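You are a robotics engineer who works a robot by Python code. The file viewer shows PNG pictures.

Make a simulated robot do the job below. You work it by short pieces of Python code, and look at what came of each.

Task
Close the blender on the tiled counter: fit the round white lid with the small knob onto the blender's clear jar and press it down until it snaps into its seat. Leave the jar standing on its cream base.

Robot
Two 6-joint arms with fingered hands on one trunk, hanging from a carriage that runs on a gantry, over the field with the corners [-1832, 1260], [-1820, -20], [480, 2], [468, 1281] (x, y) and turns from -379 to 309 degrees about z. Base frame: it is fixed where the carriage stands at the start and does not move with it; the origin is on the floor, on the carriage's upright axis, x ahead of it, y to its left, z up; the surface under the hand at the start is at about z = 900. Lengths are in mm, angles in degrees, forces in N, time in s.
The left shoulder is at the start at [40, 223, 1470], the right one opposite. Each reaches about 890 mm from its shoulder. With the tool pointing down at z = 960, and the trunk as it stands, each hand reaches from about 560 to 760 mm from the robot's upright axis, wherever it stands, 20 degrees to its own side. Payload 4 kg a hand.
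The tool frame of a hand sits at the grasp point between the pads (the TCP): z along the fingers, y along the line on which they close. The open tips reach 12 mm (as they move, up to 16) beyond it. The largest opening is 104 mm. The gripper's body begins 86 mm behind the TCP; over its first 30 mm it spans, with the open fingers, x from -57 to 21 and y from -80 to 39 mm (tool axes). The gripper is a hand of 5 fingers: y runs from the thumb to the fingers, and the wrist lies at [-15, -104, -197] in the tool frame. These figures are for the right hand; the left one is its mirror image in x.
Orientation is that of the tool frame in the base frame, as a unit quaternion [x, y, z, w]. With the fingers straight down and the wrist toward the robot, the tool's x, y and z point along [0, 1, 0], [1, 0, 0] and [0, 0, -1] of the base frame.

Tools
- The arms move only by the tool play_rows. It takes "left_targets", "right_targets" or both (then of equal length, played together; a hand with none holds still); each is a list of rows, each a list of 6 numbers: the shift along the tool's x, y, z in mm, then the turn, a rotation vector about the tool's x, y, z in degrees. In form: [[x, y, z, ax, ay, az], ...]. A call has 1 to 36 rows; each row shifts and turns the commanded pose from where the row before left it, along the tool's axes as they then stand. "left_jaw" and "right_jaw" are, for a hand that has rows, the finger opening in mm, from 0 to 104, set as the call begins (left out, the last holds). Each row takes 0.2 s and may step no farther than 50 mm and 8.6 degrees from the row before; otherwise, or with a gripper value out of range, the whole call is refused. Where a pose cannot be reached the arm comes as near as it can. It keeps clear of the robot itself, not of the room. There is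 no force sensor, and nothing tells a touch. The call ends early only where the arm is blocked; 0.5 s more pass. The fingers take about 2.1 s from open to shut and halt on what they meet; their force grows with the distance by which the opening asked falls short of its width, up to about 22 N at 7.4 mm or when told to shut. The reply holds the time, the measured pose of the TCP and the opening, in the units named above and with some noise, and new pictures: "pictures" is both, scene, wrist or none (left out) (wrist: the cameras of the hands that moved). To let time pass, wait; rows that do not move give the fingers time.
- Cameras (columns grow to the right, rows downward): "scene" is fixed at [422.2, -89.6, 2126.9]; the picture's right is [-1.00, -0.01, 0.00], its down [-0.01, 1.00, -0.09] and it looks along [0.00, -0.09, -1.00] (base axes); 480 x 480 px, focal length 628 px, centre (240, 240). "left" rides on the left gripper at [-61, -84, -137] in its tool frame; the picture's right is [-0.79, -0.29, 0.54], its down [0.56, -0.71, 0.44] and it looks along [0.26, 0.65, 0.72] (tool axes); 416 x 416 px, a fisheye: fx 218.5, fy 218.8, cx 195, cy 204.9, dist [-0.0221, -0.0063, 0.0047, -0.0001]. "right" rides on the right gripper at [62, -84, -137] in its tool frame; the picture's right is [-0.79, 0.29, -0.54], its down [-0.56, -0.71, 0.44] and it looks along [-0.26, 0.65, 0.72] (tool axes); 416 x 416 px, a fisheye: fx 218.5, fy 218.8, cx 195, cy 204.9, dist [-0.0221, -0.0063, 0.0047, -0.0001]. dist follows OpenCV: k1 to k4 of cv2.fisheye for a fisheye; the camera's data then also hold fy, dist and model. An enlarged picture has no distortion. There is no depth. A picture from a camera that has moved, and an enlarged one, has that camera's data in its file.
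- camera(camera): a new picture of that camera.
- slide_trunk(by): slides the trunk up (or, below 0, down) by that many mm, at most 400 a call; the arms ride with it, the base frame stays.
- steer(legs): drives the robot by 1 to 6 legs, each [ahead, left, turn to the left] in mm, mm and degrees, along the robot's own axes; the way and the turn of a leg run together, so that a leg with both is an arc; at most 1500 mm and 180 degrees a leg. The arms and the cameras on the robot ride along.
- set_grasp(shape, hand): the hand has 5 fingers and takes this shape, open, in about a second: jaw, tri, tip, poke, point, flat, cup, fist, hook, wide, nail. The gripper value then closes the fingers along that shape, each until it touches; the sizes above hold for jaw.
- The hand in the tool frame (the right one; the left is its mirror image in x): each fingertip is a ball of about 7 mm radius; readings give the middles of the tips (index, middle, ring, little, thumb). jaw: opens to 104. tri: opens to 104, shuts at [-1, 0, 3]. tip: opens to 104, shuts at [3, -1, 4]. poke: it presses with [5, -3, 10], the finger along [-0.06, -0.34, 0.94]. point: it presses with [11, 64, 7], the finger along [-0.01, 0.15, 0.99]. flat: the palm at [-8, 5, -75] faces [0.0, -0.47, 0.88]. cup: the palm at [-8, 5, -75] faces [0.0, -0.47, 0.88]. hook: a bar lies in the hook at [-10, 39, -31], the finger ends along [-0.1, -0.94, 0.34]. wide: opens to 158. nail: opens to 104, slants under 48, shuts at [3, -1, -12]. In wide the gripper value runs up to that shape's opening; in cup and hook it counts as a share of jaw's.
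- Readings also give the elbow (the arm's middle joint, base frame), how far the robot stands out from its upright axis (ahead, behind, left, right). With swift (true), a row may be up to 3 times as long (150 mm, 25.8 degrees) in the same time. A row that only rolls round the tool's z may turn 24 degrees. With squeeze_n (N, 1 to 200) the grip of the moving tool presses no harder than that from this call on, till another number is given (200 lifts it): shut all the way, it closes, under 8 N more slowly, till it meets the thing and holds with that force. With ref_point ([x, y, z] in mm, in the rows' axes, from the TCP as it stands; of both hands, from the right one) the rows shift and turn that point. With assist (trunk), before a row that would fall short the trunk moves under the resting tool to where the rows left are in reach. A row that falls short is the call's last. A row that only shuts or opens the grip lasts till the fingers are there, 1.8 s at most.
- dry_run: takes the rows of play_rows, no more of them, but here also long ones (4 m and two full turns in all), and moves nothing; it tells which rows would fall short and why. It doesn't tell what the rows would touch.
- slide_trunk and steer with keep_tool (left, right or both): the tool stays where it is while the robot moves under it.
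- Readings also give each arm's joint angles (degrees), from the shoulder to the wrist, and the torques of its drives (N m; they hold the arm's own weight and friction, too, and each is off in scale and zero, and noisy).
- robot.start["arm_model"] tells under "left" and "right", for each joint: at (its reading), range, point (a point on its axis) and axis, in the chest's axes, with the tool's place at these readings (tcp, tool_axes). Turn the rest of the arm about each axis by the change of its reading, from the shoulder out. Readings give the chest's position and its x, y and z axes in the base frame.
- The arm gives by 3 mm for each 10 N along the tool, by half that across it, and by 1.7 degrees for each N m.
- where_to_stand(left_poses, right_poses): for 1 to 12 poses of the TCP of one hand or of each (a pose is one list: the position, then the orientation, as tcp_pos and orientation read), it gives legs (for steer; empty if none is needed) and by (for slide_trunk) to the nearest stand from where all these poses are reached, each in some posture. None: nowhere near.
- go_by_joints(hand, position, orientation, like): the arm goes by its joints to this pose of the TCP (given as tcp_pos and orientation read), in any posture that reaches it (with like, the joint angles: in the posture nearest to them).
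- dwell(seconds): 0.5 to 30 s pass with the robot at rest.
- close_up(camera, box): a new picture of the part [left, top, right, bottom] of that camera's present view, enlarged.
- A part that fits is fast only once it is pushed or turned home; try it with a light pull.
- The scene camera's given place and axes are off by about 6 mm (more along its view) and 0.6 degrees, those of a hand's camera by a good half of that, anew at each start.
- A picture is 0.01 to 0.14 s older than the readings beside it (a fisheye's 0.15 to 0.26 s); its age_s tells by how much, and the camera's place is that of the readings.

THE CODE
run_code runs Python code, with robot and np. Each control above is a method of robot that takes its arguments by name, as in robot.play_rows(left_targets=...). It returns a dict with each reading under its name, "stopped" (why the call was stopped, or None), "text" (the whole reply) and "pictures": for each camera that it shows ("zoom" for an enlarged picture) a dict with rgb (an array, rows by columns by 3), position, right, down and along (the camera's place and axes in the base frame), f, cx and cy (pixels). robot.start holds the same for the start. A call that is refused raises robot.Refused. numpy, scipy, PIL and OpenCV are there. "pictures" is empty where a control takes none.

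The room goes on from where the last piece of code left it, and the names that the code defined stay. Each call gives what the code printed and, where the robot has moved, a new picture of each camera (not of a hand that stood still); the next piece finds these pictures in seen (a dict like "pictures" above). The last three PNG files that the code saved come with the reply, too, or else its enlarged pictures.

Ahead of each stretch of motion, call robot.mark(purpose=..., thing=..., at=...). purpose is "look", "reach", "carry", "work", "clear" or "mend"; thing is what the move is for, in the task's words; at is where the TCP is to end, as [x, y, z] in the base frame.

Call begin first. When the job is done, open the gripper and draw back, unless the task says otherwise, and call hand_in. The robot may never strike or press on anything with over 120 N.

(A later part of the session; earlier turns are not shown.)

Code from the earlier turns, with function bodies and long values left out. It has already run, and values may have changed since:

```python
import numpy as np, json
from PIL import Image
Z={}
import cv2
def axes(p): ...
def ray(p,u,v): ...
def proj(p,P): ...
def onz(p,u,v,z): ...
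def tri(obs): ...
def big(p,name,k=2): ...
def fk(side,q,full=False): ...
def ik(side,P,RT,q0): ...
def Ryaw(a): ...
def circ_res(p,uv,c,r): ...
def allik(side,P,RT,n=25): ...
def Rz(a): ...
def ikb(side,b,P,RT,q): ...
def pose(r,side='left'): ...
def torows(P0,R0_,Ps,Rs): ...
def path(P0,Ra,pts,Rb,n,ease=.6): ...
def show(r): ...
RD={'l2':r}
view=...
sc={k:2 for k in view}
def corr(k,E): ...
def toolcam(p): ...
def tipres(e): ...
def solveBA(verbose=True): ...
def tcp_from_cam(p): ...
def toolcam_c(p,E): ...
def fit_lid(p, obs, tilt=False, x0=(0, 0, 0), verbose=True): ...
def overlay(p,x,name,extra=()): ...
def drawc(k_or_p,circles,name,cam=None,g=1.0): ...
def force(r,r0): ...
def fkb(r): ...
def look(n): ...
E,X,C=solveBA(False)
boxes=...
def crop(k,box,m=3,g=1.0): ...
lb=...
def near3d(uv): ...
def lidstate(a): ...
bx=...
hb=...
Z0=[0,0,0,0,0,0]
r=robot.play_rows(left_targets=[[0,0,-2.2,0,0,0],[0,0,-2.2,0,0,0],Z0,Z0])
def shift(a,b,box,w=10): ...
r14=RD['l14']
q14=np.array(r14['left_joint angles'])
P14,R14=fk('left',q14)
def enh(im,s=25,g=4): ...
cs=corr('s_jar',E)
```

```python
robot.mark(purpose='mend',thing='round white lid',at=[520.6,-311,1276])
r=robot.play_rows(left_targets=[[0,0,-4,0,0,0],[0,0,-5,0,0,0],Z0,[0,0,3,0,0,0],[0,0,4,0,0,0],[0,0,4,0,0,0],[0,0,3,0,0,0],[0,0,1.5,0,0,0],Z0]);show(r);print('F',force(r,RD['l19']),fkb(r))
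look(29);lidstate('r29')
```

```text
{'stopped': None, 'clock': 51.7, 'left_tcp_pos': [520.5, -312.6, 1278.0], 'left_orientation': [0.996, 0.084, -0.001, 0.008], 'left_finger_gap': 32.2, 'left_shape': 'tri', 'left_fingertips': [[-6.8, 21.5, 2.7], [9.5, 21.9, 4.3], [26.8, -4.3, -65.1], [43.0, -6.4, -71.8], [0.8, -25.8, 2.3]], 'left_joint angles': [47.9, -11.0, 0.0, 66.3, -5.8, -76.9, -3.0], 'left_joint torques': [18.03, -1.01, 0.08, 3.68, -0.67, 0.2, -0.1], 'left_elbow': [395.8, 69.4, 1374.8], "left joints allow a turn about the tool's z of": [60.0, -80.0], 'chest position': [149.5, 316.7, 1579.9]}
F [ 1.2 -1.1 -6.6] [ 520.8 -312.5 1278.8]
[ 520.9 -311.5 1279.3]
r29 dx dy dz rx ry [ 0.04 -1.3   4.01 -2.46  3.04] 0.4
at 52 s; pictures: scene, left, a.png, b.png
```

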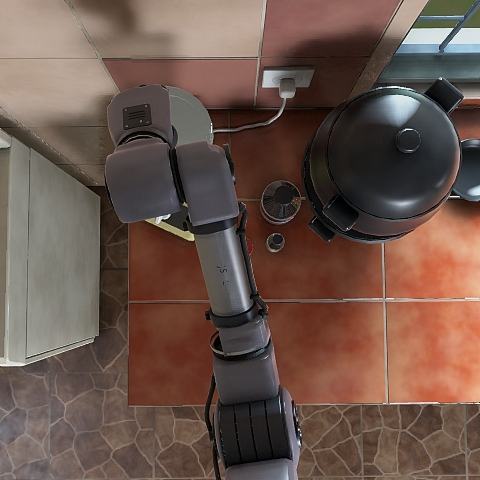

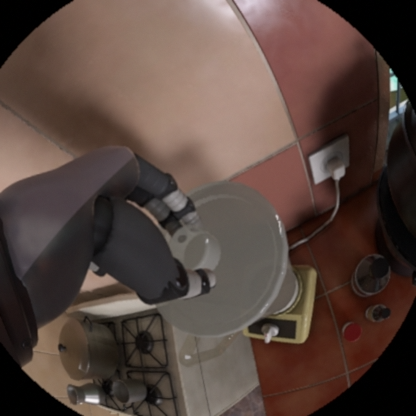

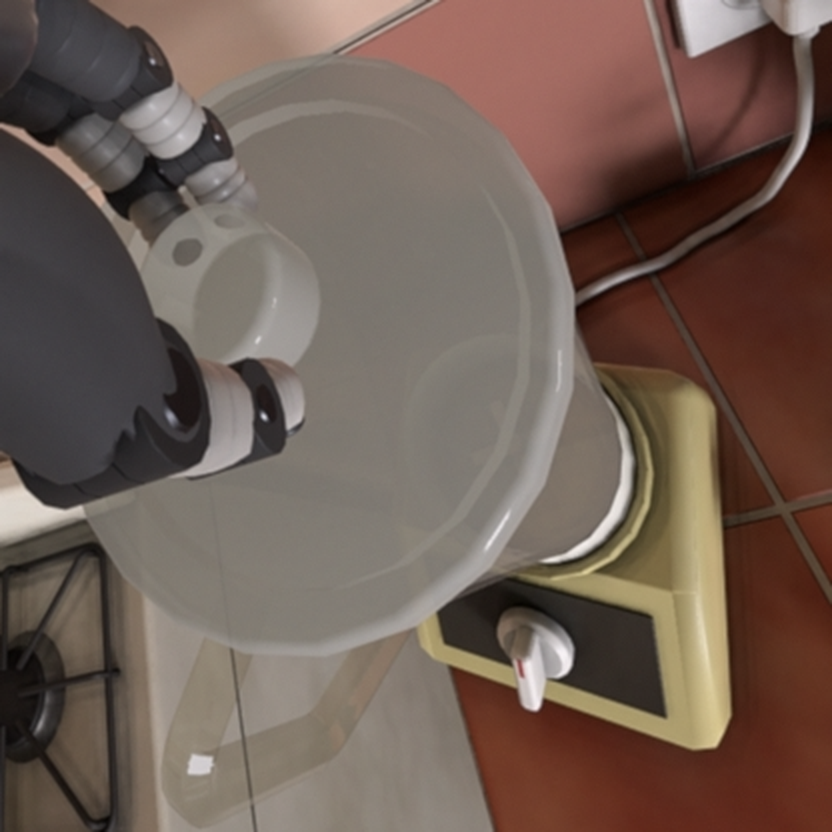

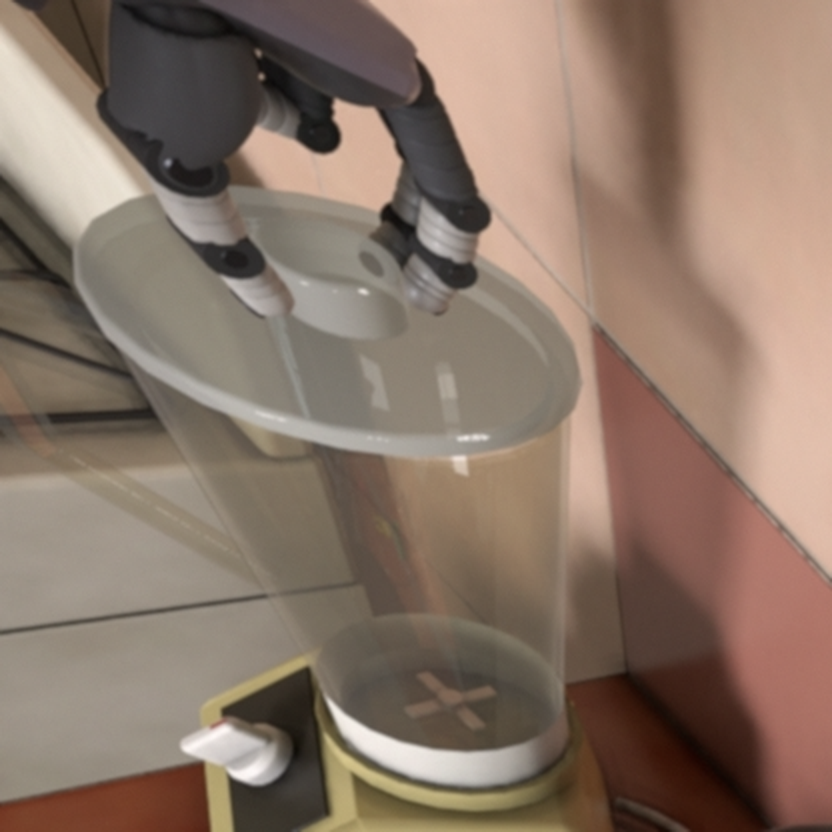

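```python
robot.mark(purpose='mend',thing='round white lid',at=[521.4,-310,1274.5])
r=robot.play_rows(left_targets=[[.5,-.7,-2,0,0,0],[.4,-.5,-1,0,0,0],[0,0,2,0,0,0],[0,0,2,0,0,0],[0,0,2,0,0,0],Z0]);show(r);print('F',force(r,RD['l19']),fkb(r))
look(30);lidstate('r30')
```

```text
{'stopped': None, 'clock': 53.0, 'left_tcp_pos': [521.9, -312.3, 1279.5], 'left_orientation': [0.996, 0.085, -0.002, 0.01], 'left_finger_gap': 32.1, 'left_shape': 'tri', 'left_fingertips': [[-6.8, 21.5, 2.7], [9.5, 21.9, 4.3], [26.8, -4.3, -65.1], [43.0, -6.4, -71.8], [0.8, -25.8, 2.3]], 'left_joint angles': [47.7, -10.9, 0.0, 66.7, -5.6, -76.7, -3.1], 'left_joint torques': [15.37, -0.14, -0.09, 2.41, -0.87, -0.2, -0.14], 'left_elbow': [395.3, 70.8, 1372.2], "left joints allow a turn about the tool's z of": [60.0, -80.0], 'chest position': [149.6, 316.5, 1579.9]}
F [  2.3  -0.7 -10. ] [ 521.7 -312.9 1279.6]
[ 521.5 -312.7 1278.6]
r30 dx dy dz rx ry [ 0.02 -0.59  4.14 -2.63  3.04] 0.7
at 53 s; pictures: scene, a.png, b.png
```

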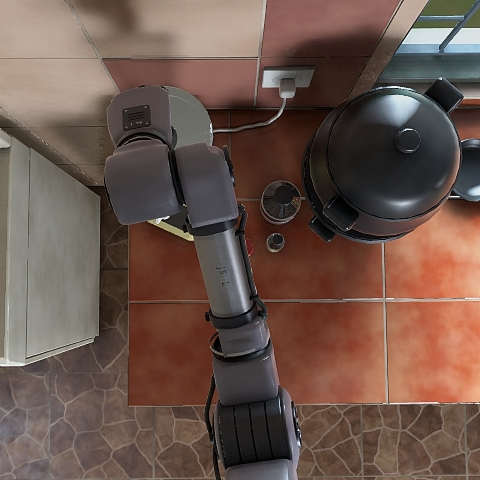

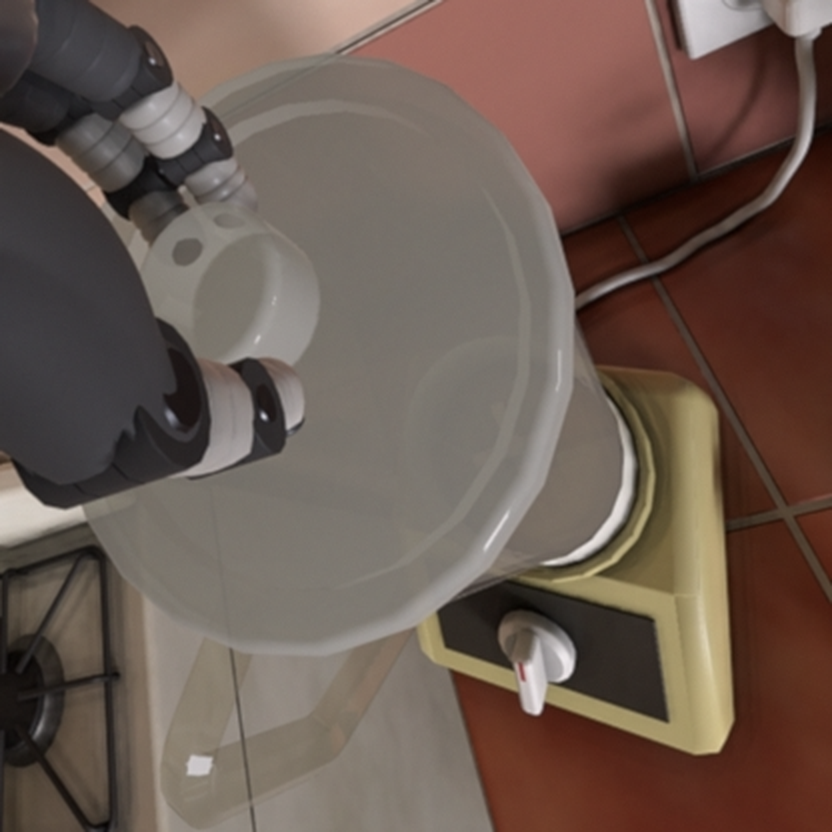

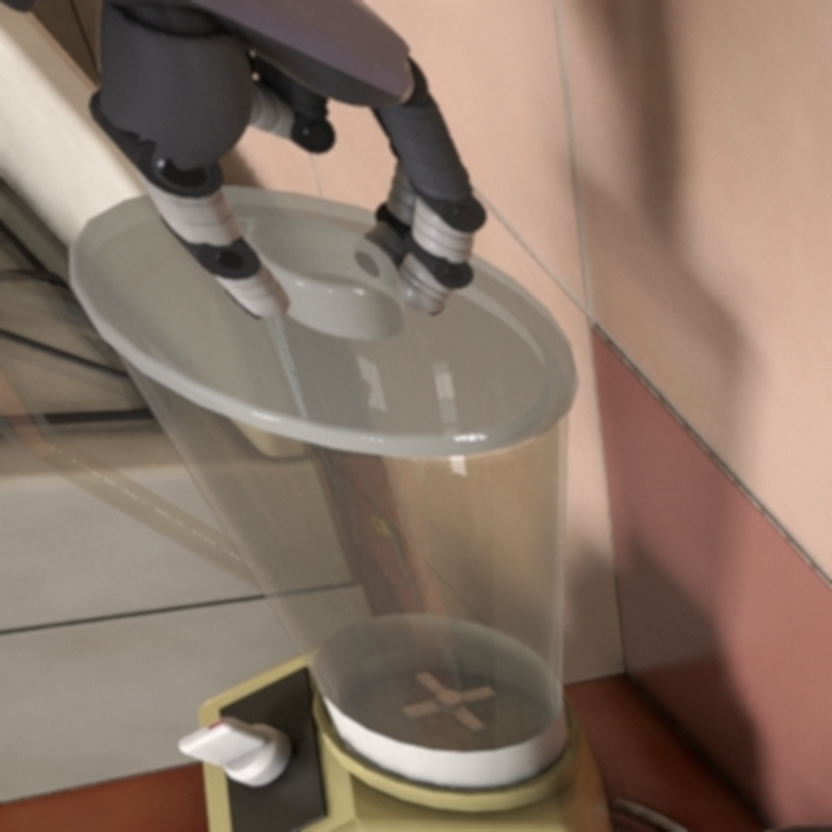

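```python
for a in('r28','r29','r30'):print(a,{k:shift('r15',a,b)[:2] for k,b in bx.items()})
print({k:shift('r29','r30',b)[:2] for k,b in {**bx,**hb,'hub':boxes['hub']}.items()})
Z['s30']=robot.close_up(camera='scene',box=[140,70,230,160])['pictures']['zoom'];view['s30']='s';sc['s30']=2
drawc('s30',[(C['rim'],(0,255,0)),(np.r_[C['rim'][:2],1264,69.3],(255,0,0))],'c.png')
Z['r30b']=robot.close_up(camera='right',box=[22,98,54,130])['pictures']['zoom']
Image.fromarray(enh(cv2.resize(Z['r30b']['rgb'],None,fx=2,fy=2,interpolation=cv2.INTER_CUBIC))).save('a.png')
```

```text
r28 {'jarR': (-0.75, -2.0), 'jarL': (-1.5, -1.5), 'handle': (-3.75, -1.75), 'hl': (-2.25, -3.75), 'collar': (0.0, -1.5), 'dial': (0.0, -1.75), 'wall': (1.5, -1.25), 'stove': (0.75, -1.75), 'front': (-3.75, -20.0), 'left': (-5.75, -20.5), 'right': (0.75, -19.0), 'knob': (-2.0, -22.25), 'back': (-12.0, -22.0)}
r29 {'jarR': (0.0, -1.25), 'jarL': (-0.5, -1.0), 'handle': (-2.0, -1.25), 'hl': (-0.25, -0.75), 'collar': (0.0, -0.75), 'dial': (-0.25, -1.0), 'wall': (1.75, 0.0), 'stove': (-5.75, -0.25), 'front': (0.5, -17.0), 'left': (7.25, 0.5), 'right': (1.75, -18.25), 'knob': (-1.75, -14.25), 'back': (-4.0, -8.25)}
r30 {'jarR': (-2.0, -0.75), 'jarL': (-2.75, -0.5), 'handle': (-5.0, -1.0), 'hl': (-2.75, -1.25), 'collar': (-1.5, -0.25), 'dial': (-2.0, -0.5), 'wall': (0.25, 0.0), 'stove': (-5.25, -0.25), 'front': (-2.75, -17.0), 'left': (3.25, 0.75), 'right': (-1.25, -18.5), 'knob': (-6.25, -14.0), 'back': (-6.75, -8.5)}
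{'jarR': (-2.0, 0.25), 'jarL': (-2.25, 0.25), 'handle': (-2.75, 0.25), 'hl': (-2.5, -0.5), 'collar': (-1.5, 0.5), 'dial': (-1.75, 0.5), 'wall': (-2.0, -0.25), 'stove': (0.5, 0.0), 'front': (-2.25, 0.0), 'left': (-3.75, -0.25), 'right': (-3.25, -0.25), 'knob': (-3.0, 0.5), 'back': (-4.0, -0.25), 'palm': (-6.0, 0.0), 'thumbk': (-6.5, 0.75), 'fingk': (-5.0, -0.5), 'thumbd': (-5.0, 0.75), 'fingd': (-4.25, -0.25), 'hub': (-1.25, 0.5)}
at 53 s; pictures: c.png, a.png
```

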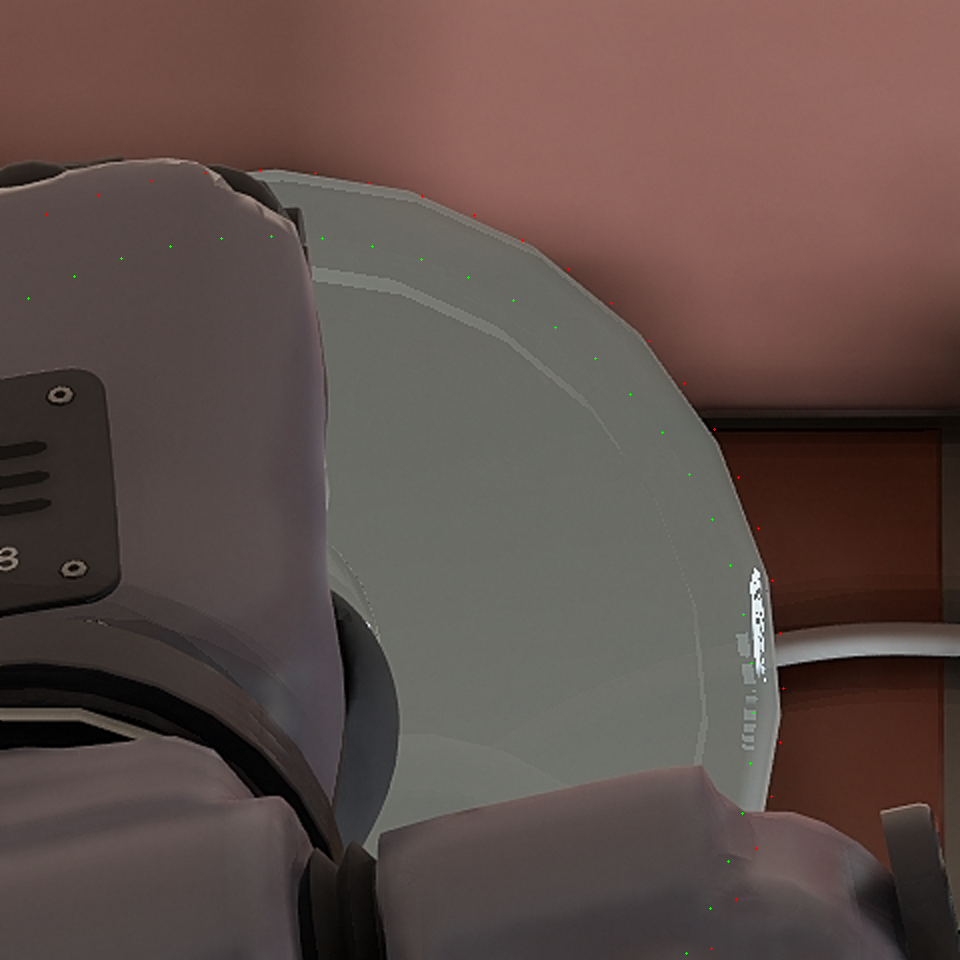

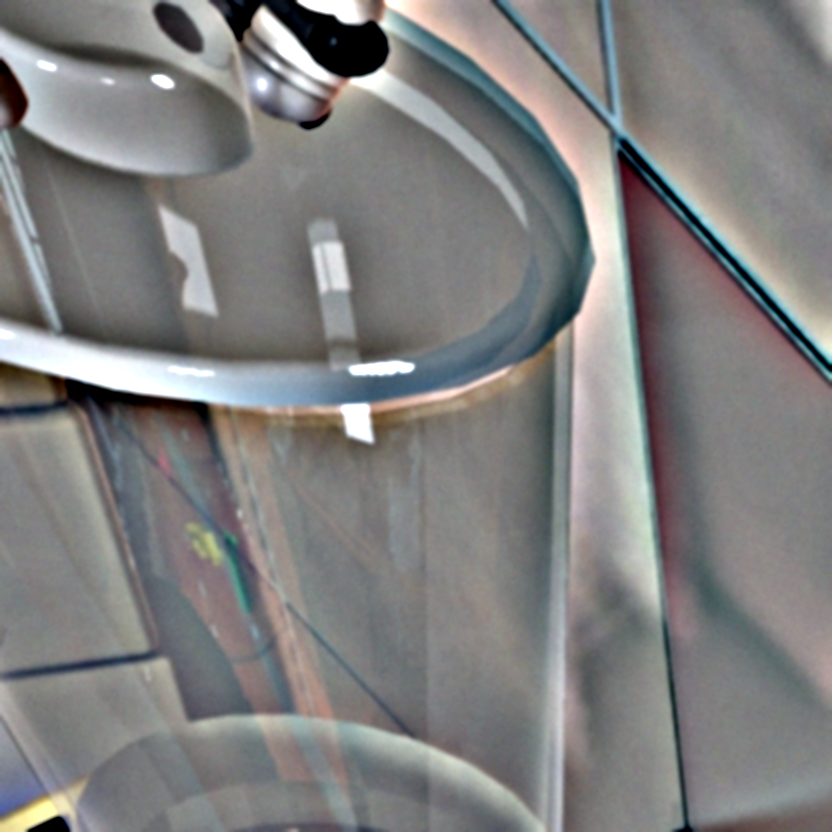

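```python
robot.mark(purpose='mend',thing='round white lid',at=[521.3,-310,1274.5])
r=robot.play_rows(left_targets=[[0,-.3,-4,0,0,0],[0,-.4,-4,0,0,0],[0,0,-1,0,0,0],Z0,[0,0,2,0,0,0],[0,0,2.5,0,0,0],[0,.4,2.5,0,0,0],[0,0,2,0,0,0],Z0]);show(r);print('F',force(r,RD['l19']),fkb(r))
look(31);lidstate('r31')
```

```text
{'stopped': None, 'clock': 55.0, 'left_tcp_pos': [521.5, -311.9, 1274.0], 'left_orientation': [0.996, 0.085, 0.0, 0.001], 'left_finger_gap': 32.1, 'left_shape': 'tri', 'left_fingertips': [[-8.3, 22.1, 4.6], [10.1, 22.1, 4.2], [26.8, -4.3, -65.1], [43.0, -6.4, -71.8], [0.8, -25.1, 3.0]], 'left_joint angles': [47.7, -10.9, 0.0, 66.1, -5.9, -77.0, -3.2], 'left_joint torques': [20.53, -1.77, -0.07, 4.98, -0.98, 0.34, -0.02], 'left_elbow': [397.5, 68.3, 1373.4], "left joints allow a turn about the tool's z of": [60.0, -80.0], 'chest position': [149.4, 316.7, 1579.9]}
F [ 0.7  0.4 -2.4] [ 521.6 -310.4 1274.7]
[ 520.9 -310.4 1274.7]
r31 dx dy dz rx ry [ 0.01  0.8   0.66 -0.17 -0.01] 0.4
at 55 s; pictures: scene, left, a.png, b.png
```

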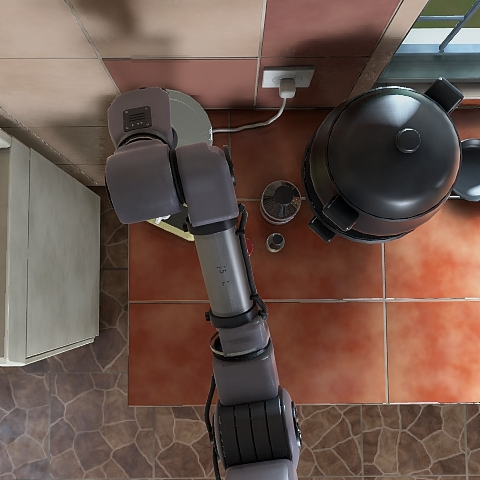

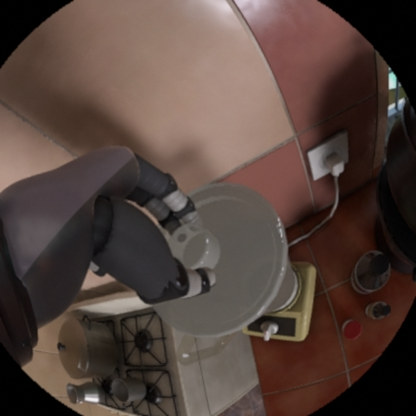

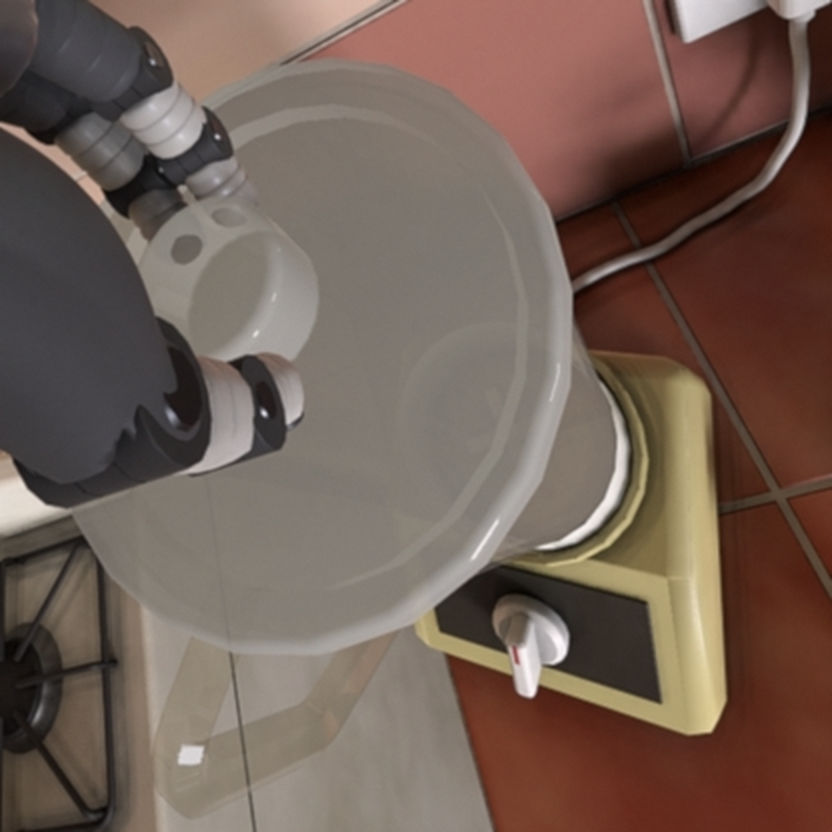

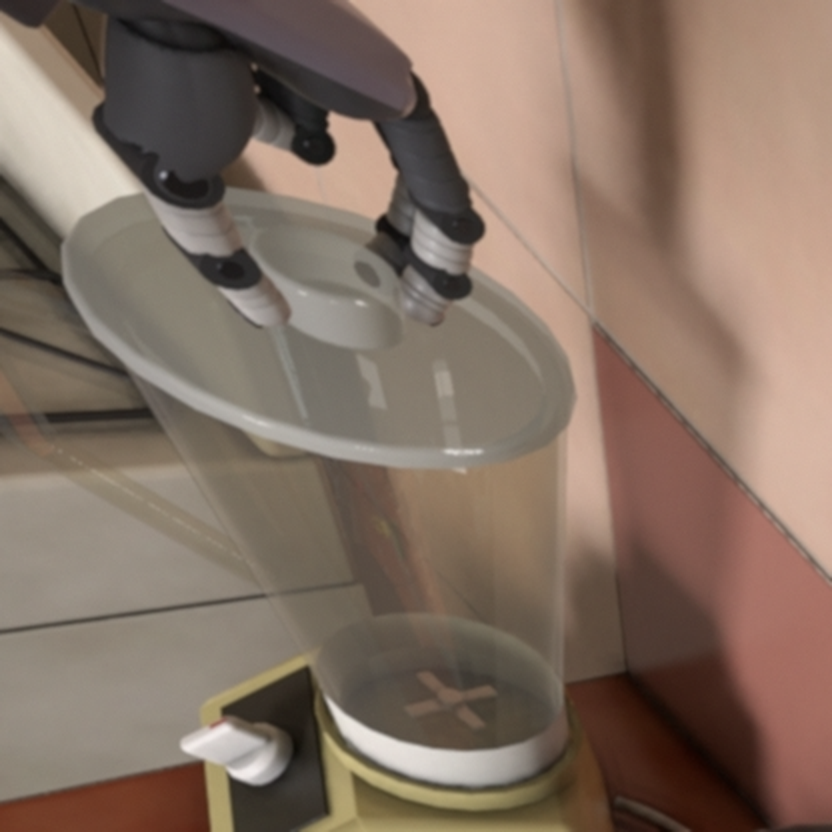

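```python
robot.mark(purpose='work',thing='round white lid',at=[521.3,-310.4,1271])
rows=[Z0,Z0,Z0,[0,0,2,0,0,0],[0,-.5,4,0,0,0],[0,-1.4,5,0,0,0],[0,-1.7,6,0,0,0],[-.1,-1.9,6,0,0,0],[-.2,-1.9,5,0,0,0],[-.2,-1.4,3.5,0,0,0],Z0,Z0]
print(np.sum(rows,0))
r=robot.play_rows(left_targets=rows,left_jaw=50);show(r);print('F',force(r,RD['l19']),fkb(r))
look(32);lidstate('r32')
print({k:shift('r31','r32',b)[:2] for k,b in bx.items()})
```

```text
[-0.5 -8.8 31.5  0.   0.   0. ]
{'stopped': None, 'clock': 58.6, 'left_tcp_pos': [521.7, -309.8, 1271.7], 'left_orientation': [0.996, 0.087, 0.0, 0.008], 'left_finger_gap': 45.0, 'left_shape': 'tri', 'left_fingertips': [[-8.3, 27.9, 3.5], [9.8, 29.0, 2.9], [26.5, -6.6, -57.1], [42.6, -8.5, -62.6], [-0.2, -27.4, 1.4]], 'left_joint angles': [46.6, -11.1, 0.0, 67.3, -6.1, -76.6, -3.1], 'left_joint torques': [-10.9, 1.32, -0.03, -10.86, 0.77, -2.25, -0.42], 'left_elbow': [394.6, 73.1, 1368.7], "left joints allow a turn about the tool's z of": [60.0, -80.0], 'chest position': [151.8, 315.4, 1579.5]}
F [  4.8 -10.9 -49.3] [ 522.9 -310.3 1273.3]
[ 521.9 -310.8 1272.9]
r32 dx dy dz rx ry [-0.11  1.13  0.43 -0.26 -0.13] 0.6
{'jarR': (-4.0, 6.0), 'jarL': (-5.75, 7.25), 'handle': (-6.75, 7.5), 'hl': (-4.5, 6.75), 'collar': (-4.25, 7.75), 'dial': (-4.75, 7.75), 'wall': (-3.5, 7.0), 'stove': (-7.25, 7.5), 'front': (-4.0, 8.5), 'left': (-5.0, 8.75), 'right': (-3.75, 7.75), 'knob': (-4.25, 8.75), 'back': (-2.75, 9.0)}
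at 59 s; pictures: scene, left, a.png, b.png
```

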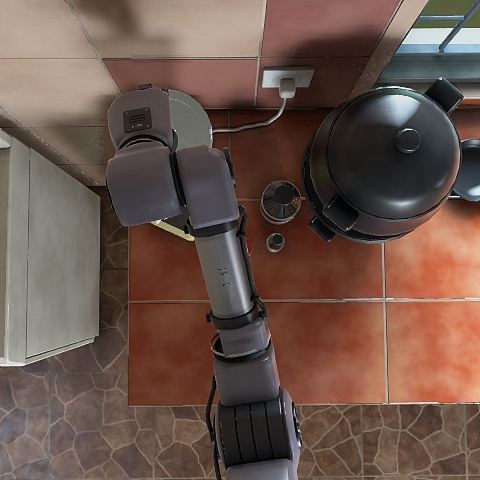

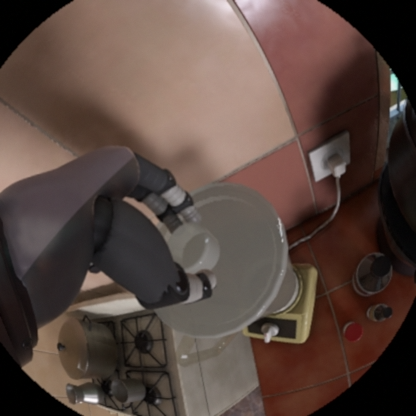

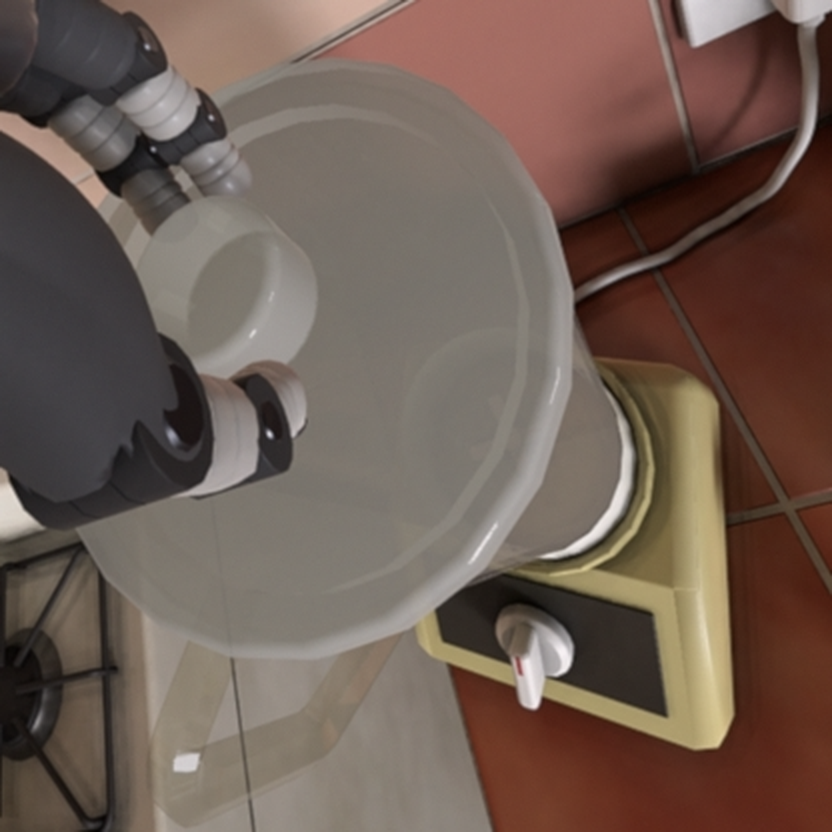

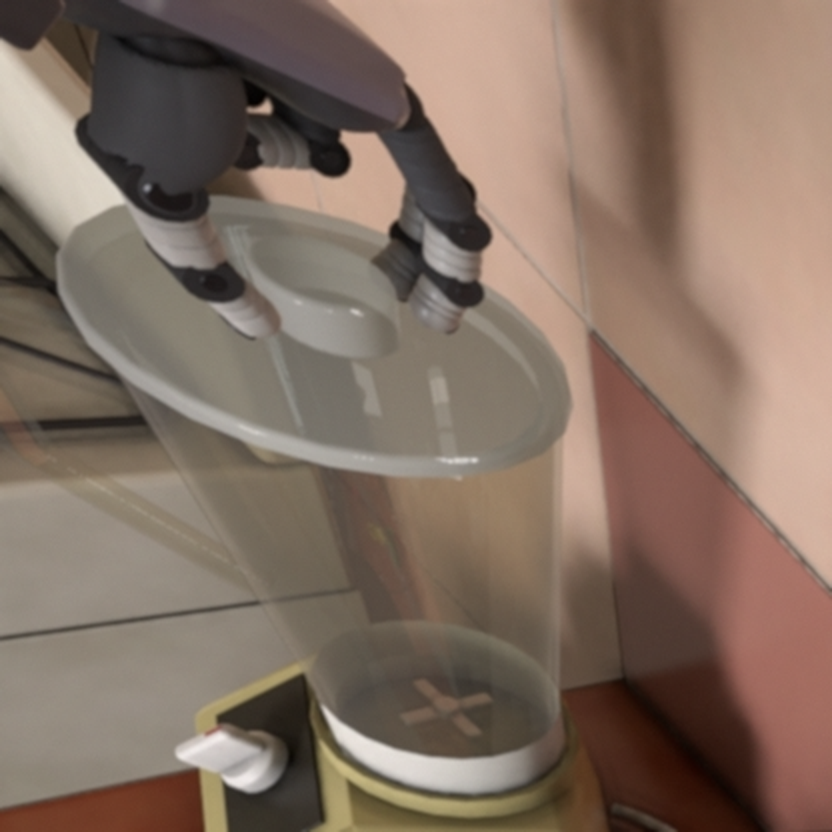

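```python
robot.mark(purpose='work',thing='round white lid',at=[521.5,-310.4,1270])
r=robot.slide_trunk(by=-15);show(r);print('F',force(r,RD['l19']),fkb(r),r['trunk travel left (down, up)'])
look(33)
print({k:shift('r32','r33',b)[:2] for k,b in {**bx,'hub':boxes['hub']}.items()})
```

```text
{'stopped': 'the arm was blocked; the commanded pose is now the measured one', 'clock': 59.5, 'left_tcp_pos': [520.4, -309.2, 1274.9], 'left_orientation': [0.996, 0.086, -0.001, 0.006], 'left_finger_gap': 47.9, 'left_shape': 'tri', 'left_fingertips': [[-8.3, 30.9, 3.6], [10.5, 31.3, 4.0], [26.5, -6.6, -57.1], [42.6, -8.5, -62.6], [0.9, -33.3, 2.4]], 'left_joint angles': [47.4, -11.1, 0.0, 67.3, -6.0, -77.4, -2.9], 'left_joint torques': [15.97, -1.58, -0.01, 2.18, -0.63, 0.2, -0.07], 'left_elbow': [394.1, 69.0, 1367.4], 'chest position': [149.7, 317.4, 1576.5]}
F [  1.6  -3.1 -10.5] [ 520.5 -309.1 1276. ] [-748.0, 52.0]
[ 520.5 -309.6 1275.5]
{'jarR': (-0.5, -10.25), 'jarL': (-3.75, -15.5), 'handle': (-1.0, -13.0), 'hl': (-0.75, -13.25), 'collar': (-1.25, -11.75), 'dial': (-2.75, -12.25), 'wall': (-0.75, -13.5), 'stove': (-2.0, -11.75), 'front': (-1.75, -17.75), 'left': (-5.75, -22.5), 'right': (-0.75, -17.0), 'knob': (-2.0, -20.25), 'back': (-9.0, -22.5), 'hub': (-1.5, -12.0)}
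at 59 s; pictures: scene, right, a.png, b.png
```

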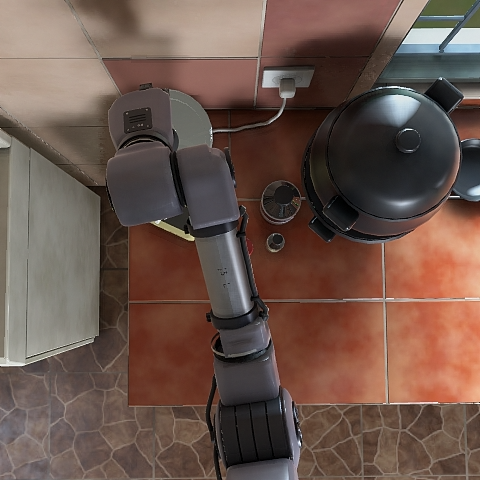

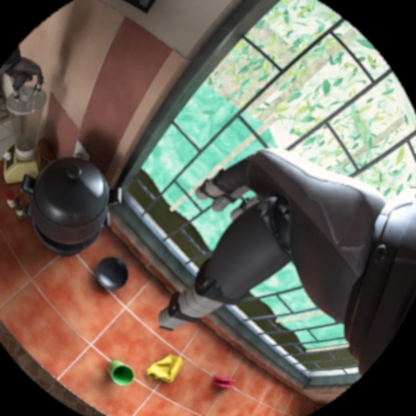

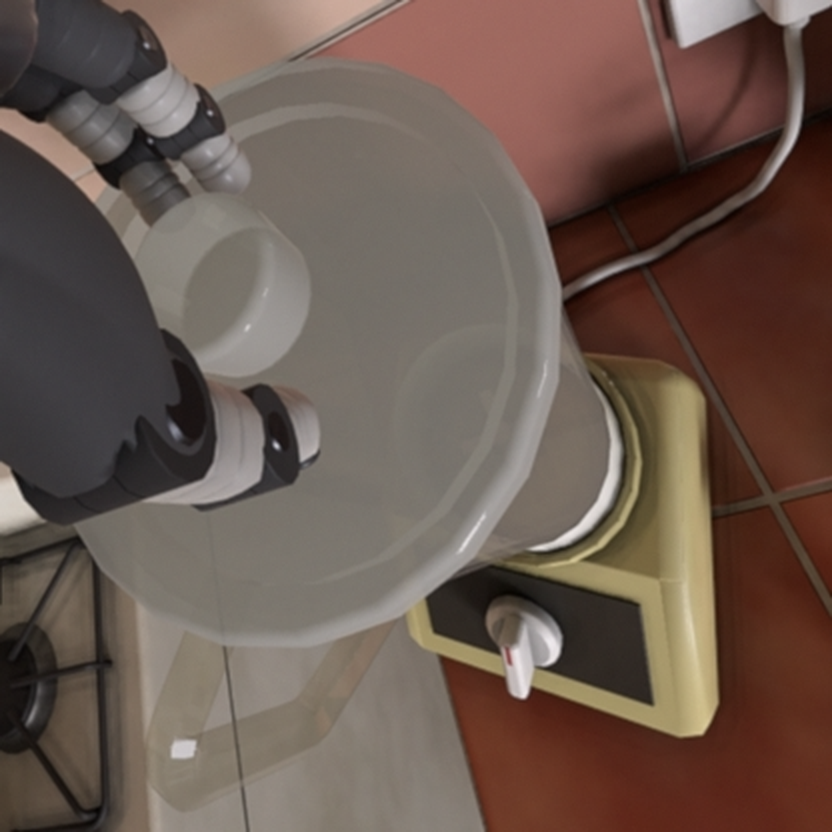

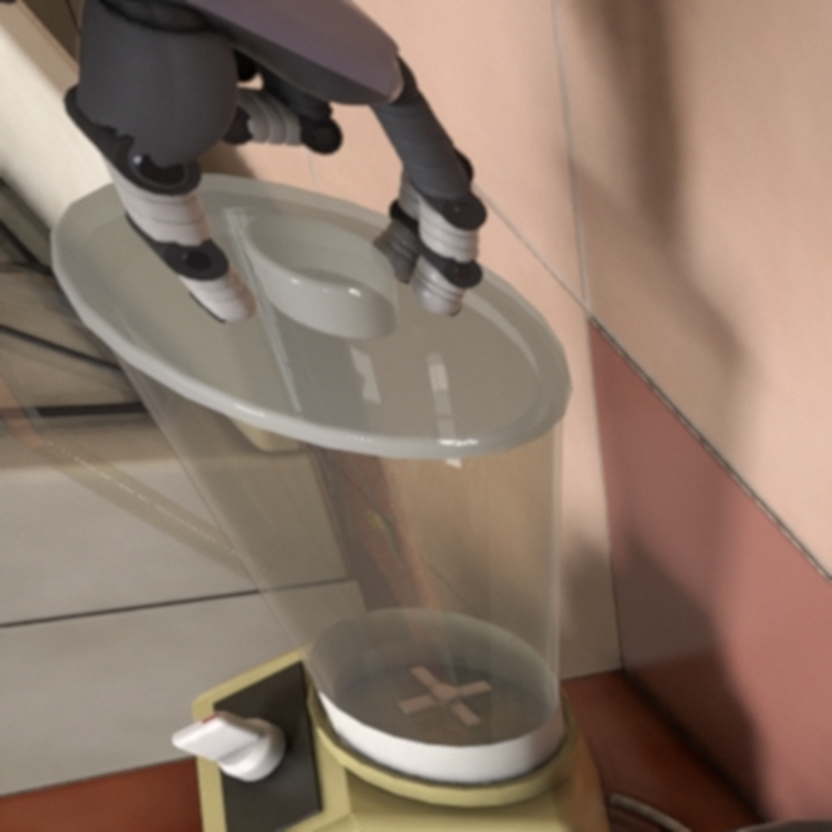

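```python
r=robot.dwell(seconds=0.5);show(r);print('F',force(r,RD['l19']),fkb(r))
look(34)
print(Z['r15']['position'],Z['r31']['position'],Z['r32']['position'],Z['r34']['position'])
print({k:shift('r31','r34',b)[:2] for k,b in {**bx,'hub':boxes['hub']}.items()})
print({k:shift('r33','r34',b)[:2] for k,b in {**bx,'hub':boxes['hub']}.items()})
print({k:shift('l31','l34',b)[:2] for k,b in lb.items()})
Z['r34b']=robot.close_up(camera='right',box=[22,98,54,130])['pictures']['zoom']
Image.fromarray(enh(cv2.resize(Z['r34b']['rgb'],None,fx=2,fy=2,interpolation=cv2.INTER_CUBIC))).save('c.png')
```

```text
{'stopped': None, 'clock': 60.0, 'left_tcp_pos': [520.5, -309.5, 1274.8], 'left_orientation': [0.996, 0.087, -0.001, 0.005], 'left_finger_gap': 47.9, 'left_shape': 'tri', 'left_fingertips': [[-8.3, 30.9, 3.6], [10.5, 31.3, 4.0], [26.5, -6.6, -57.1], [42.6, -8.5, -62.6], [0.1, -33.8, 3.1]], 'left_joint angles': [47.5, -11.0, 0.0, 67.0, -5.9, -77.4, -2.9], 'left_joint torques': [15.64, -1.18, -0.17, 2.42, -0.63, 0.2, -0.08], 'left_elbow': [392.9, 69.3, 1370.8], 'chest position': [150.6, 315.9, 1577.4]}
F [  1.7  -3.  -10.4] [ 522.  -310.6 1275.8]
[ 520.1 -309.7 1274.6]
[ -21.1 -105.5 1707.7] [ -21.1 -105.6 1707. ] [ -21.  -107.5 1708. ] [ -21.9 -106.  1703.5]
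{'jarR': (-2.75, -2.75), 'jarL': (-3.5, -2.25), 'handle': (-5.5, -3.25), 'hl': (-3.75, -4.75), 'collar': (-3.25, -2.25), 'dial': (-4.5, -2.5), 'wall': (-2.25, -4.75), 'stove': (-5.5, -2.0), 'front': (-4.5, -7.75), 'left': (-8.5, -10.0), 'right': (-2.75, -8.0), 'knob': (-5.0, -9.25), 'back': (-8.25, -10.75), 'hub': (-3.25, -2.5)}
{'jarR': (2.0, 1.25), 'jarL': (2.5, 2.25), 'handle': (2.75, 2.5), 'hl': (1.75, 1.75), 'collar': (2.5, 1.75), 'dial': (3.0, 2.0), 'wall': (2.0, 1.75), 'stove': (5.75, 2.0), 'front': (1.5, 1.5), 'left': (2.0, 2.5), 'right': (1.5, 1.25), 'knob': (1.5, 1.75), 'back': (2.5, 2.0), 'hub': (2.25, 1.75)}
{'dial': (-4.0, 4.5), 'T2': (-2.5, 6.5), 'handle': (-4.5, -0.5), 'plug': (-0.25, 6.5), 'knob': (-4.25, 0.25), 'lidR': (-5.75, -1.75), 'lidB': (-3.25, -1.75), 'lidT': (5.5, 0.5)}
at 60 s; pictures: scene, a.png, b.png, c.png
```

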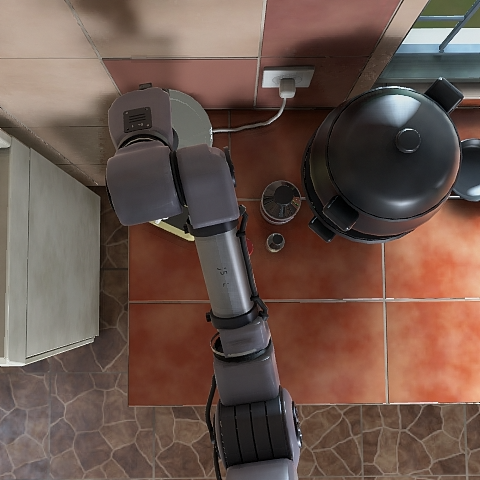

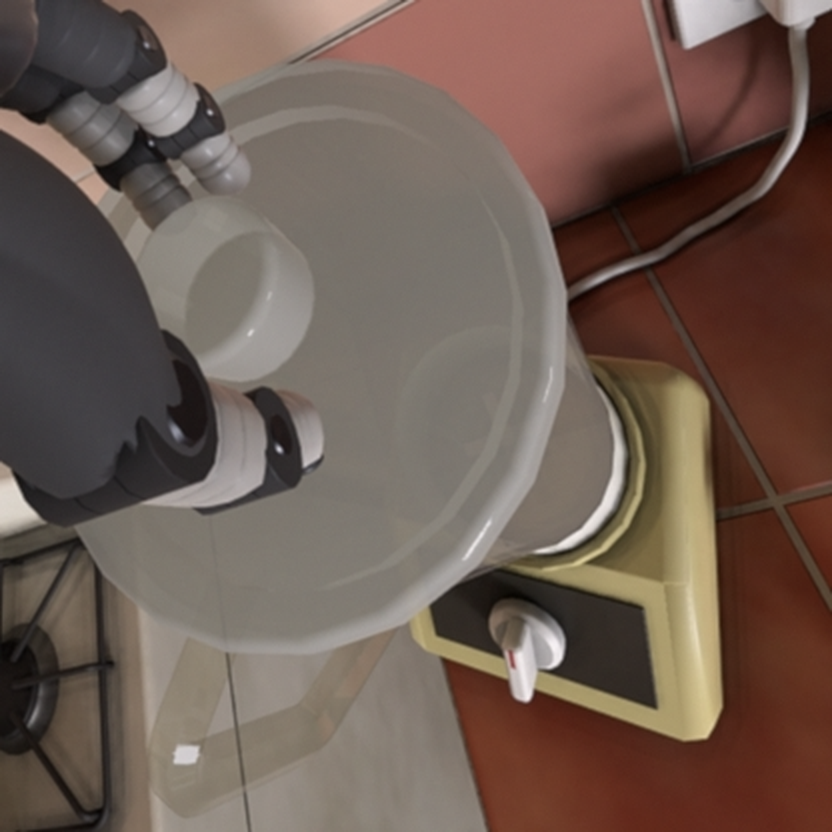

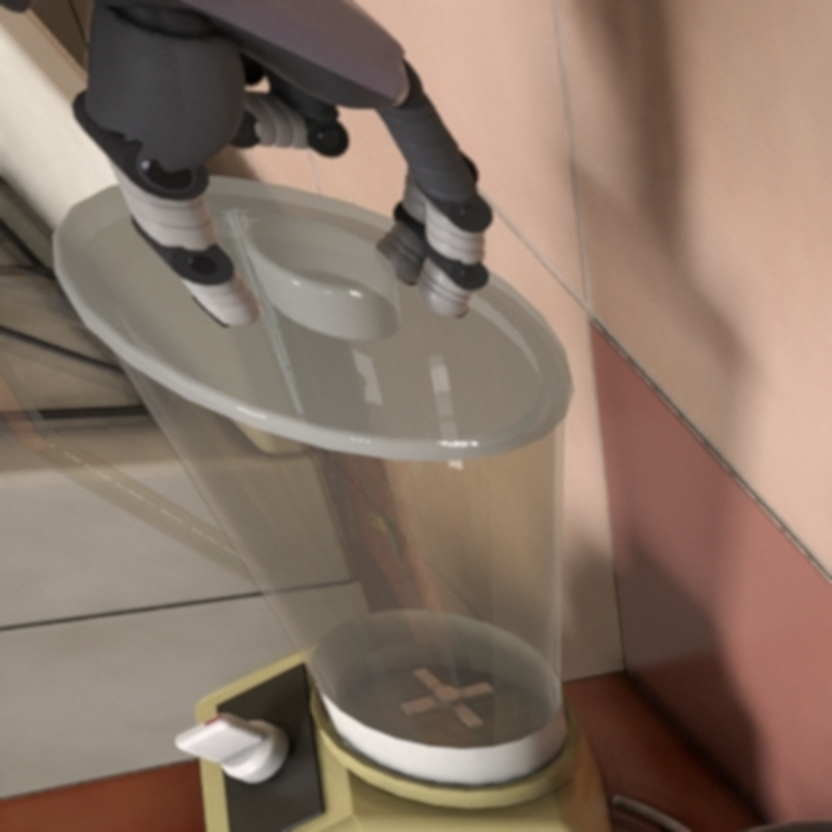

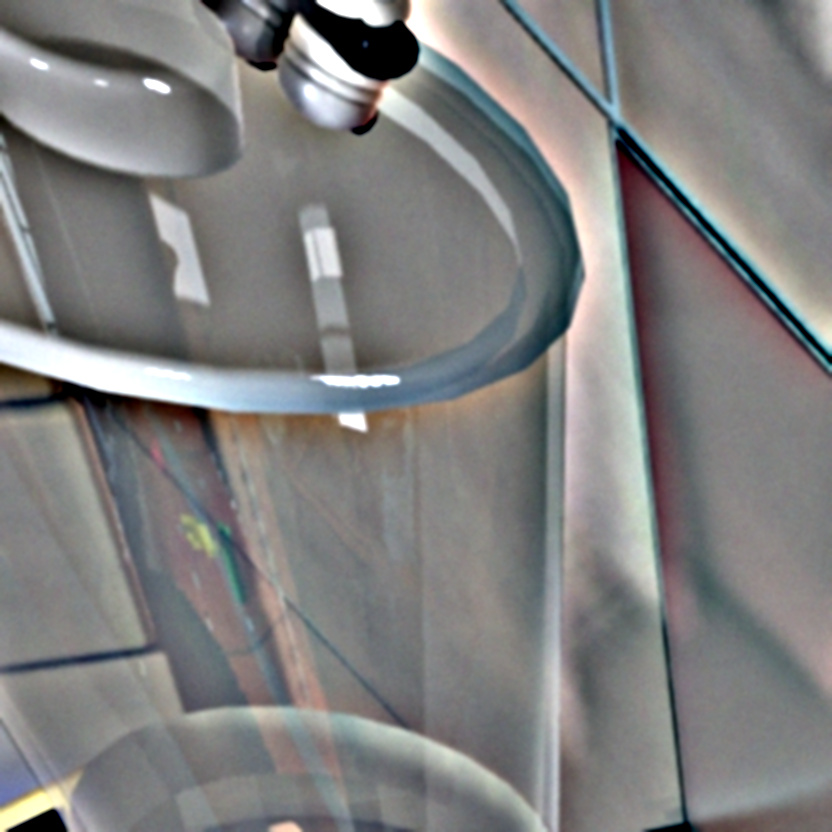

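```python
Z['s34']=robot.close_up(camera='scene',box=[140,70,230,160])['pictures']['zoom'];view['s34']='s';sc['s34']=2
drawc('s34',[(C['rim'],(0,255,0)),(np.r_[C['rim'][:2],1258,69.3],(255,0,0))],'c.png')
Z['s34b']=robot.close_up(camera='scene',box=[100,80,260,250])['pictures']['zoom']
a=Z['s34b']['rgb'];b=Z['s_jar']['rgb'];Image.fromarray(np.hstack([a,b])).save('a.png')
print({k:shift('s28','s34',b) for k,b in {'edgeR':(740,520,820,740),'edgeT':(330,150,560,290),'wall':(820,380,940,680)}.items()})
print(shift('s_jar','s34b',(470,780,640,920)))
```

```text
{'edgeR': (-6.25, 1.25, 0.83), 'edgeT': (-3.5, 27.75, 0.84), 'wall': (0.0, 0.0, 1.0)}
(0.25, 0.75, 0.37)
at 60 s; pictures: c.png, a.png
```

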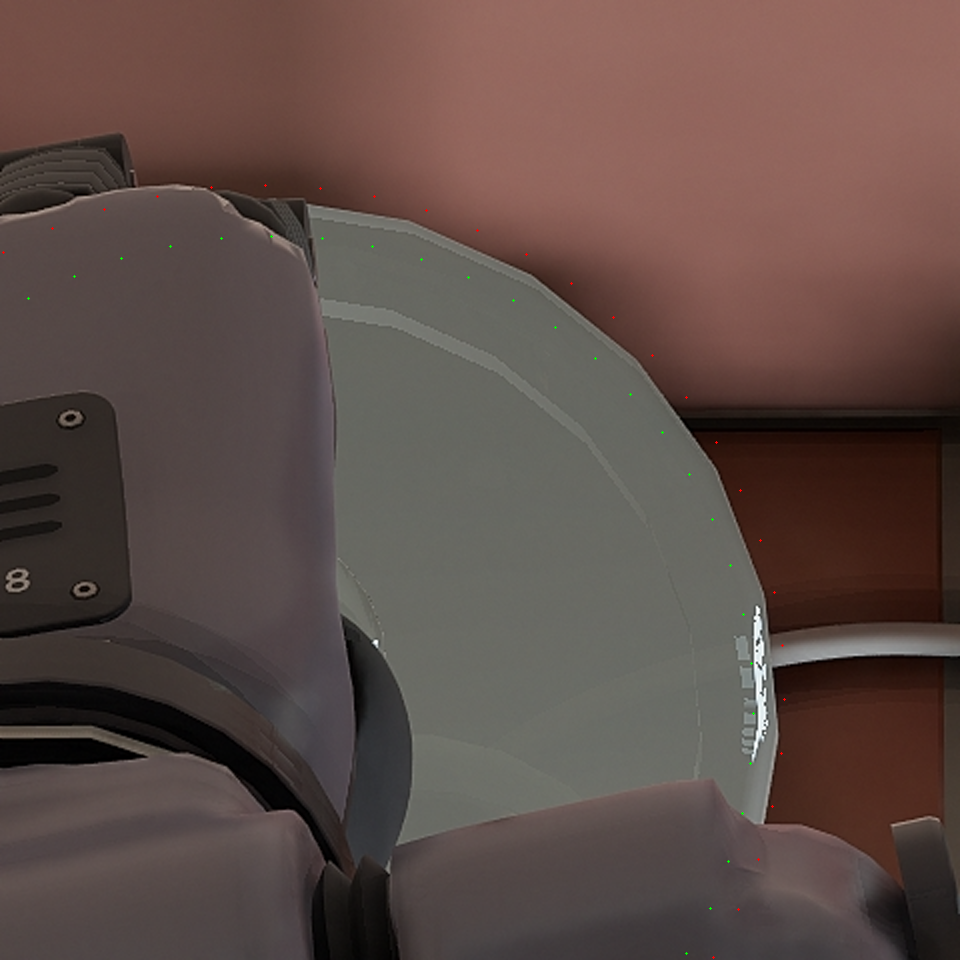

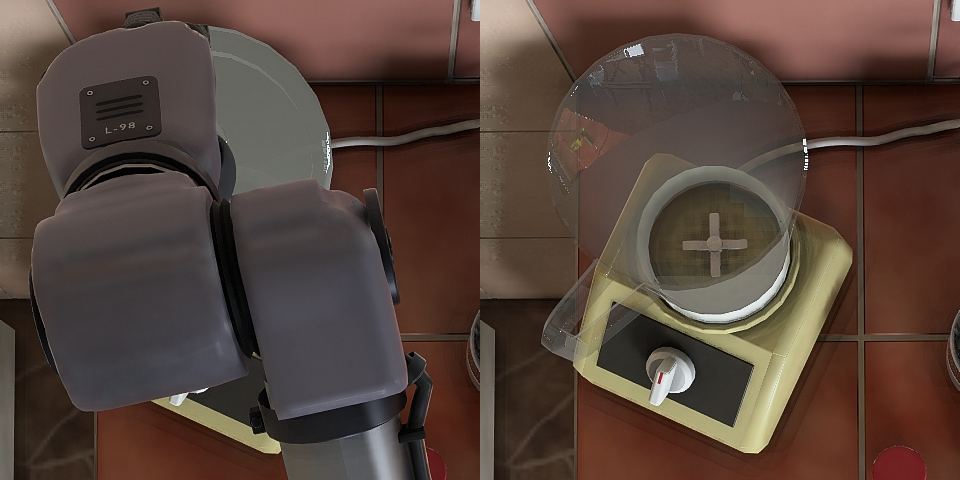

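```python
robot.mark(purpose='work',thing='round white lid',at=[522,-309,1277])
r=robot.play_rows(left_targets=[[.4,.6,-4,.3,0,0],[.7,.6,-3.5,.2,0,0]])
r=robot.play_rows(left_targets=[Z0]*5,left_jaw=28,squeeze_n=7);show(r);print('F',force(r,RD['l19']),fkb(r))
look(35)
print({k:shift('r34','r35',b)[:2] for k,b in {**bx,'hub':boxes['hub']}.items()})
print({k:shift('l31','l35',b)[:2] for k,b in lb.items()})
```

```text
{'stopped': None, 'clock': 62.7, 'left_tcp_pos': [522.5, -309.4, 1276.2], 'left_orientation': [0.996, 0.086, -0.002, 0.003], 'left_finger_gap': 31.0, 'left_shape': 'tri', 'left_fingertips': [[-7.8, 23.4, 4.0], [10.0, 21.6, 4.4], [26.4, -6.9, -64.3], [43.2, -7.3, -68.7], [0.1, -23.8, 2.9]], 'left_joint angles': [47.8, -10.9, 0.0, 66.8, -5.7, -77.7, -2.9], 'left_joint torques': [23.89, -2.24, -0.15, 6.23, -0.89, 0.59, 0.04], 'left_elbow': [394.5, 65.9, 1372.3], "left joints allow a turn about the tool's z of": [60.0, -80.0], 'chest position': [150.4, 316.3, 1577.4]}
F [-0.4  1.1  1.8] [ 522.2 -310.2 1276.7]
[ 521.7 -310.9 1276.2]
{'jarR': (1.25, -2.25), 'jarL': (1.75, -2.25), 'handle': (2.0, -2.25), 'hl': (1.25, -2.75), 'collar': (1.75, -2.25), 'dial': (1.75, -2.5), 'wall': (1.25, -2.5), 'stove': (0.25, -2.0), 'front': (1.75, -2.75), 'left': (1.25, -3.25), 'right': (1.25, -2.75), 'knob': (1.25, -3.0), 'back': (-10.0, -6.25), 'hub': (1.75, -2.5)}
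{'dial': (-2.25, 0.0), 'T2': (-3.25, 2.5), 'handle': (3.25, -4.75), 'plug': (-0.25, 5.0), 'knob': (2.75, -2.5), 'lidR': (-0.75, 0.5), 'lidB': (1.75, -5.25), 'lidT': (6.5, 0.25)}
at 63 s; pictures: scene, left, a.png, b.png
```

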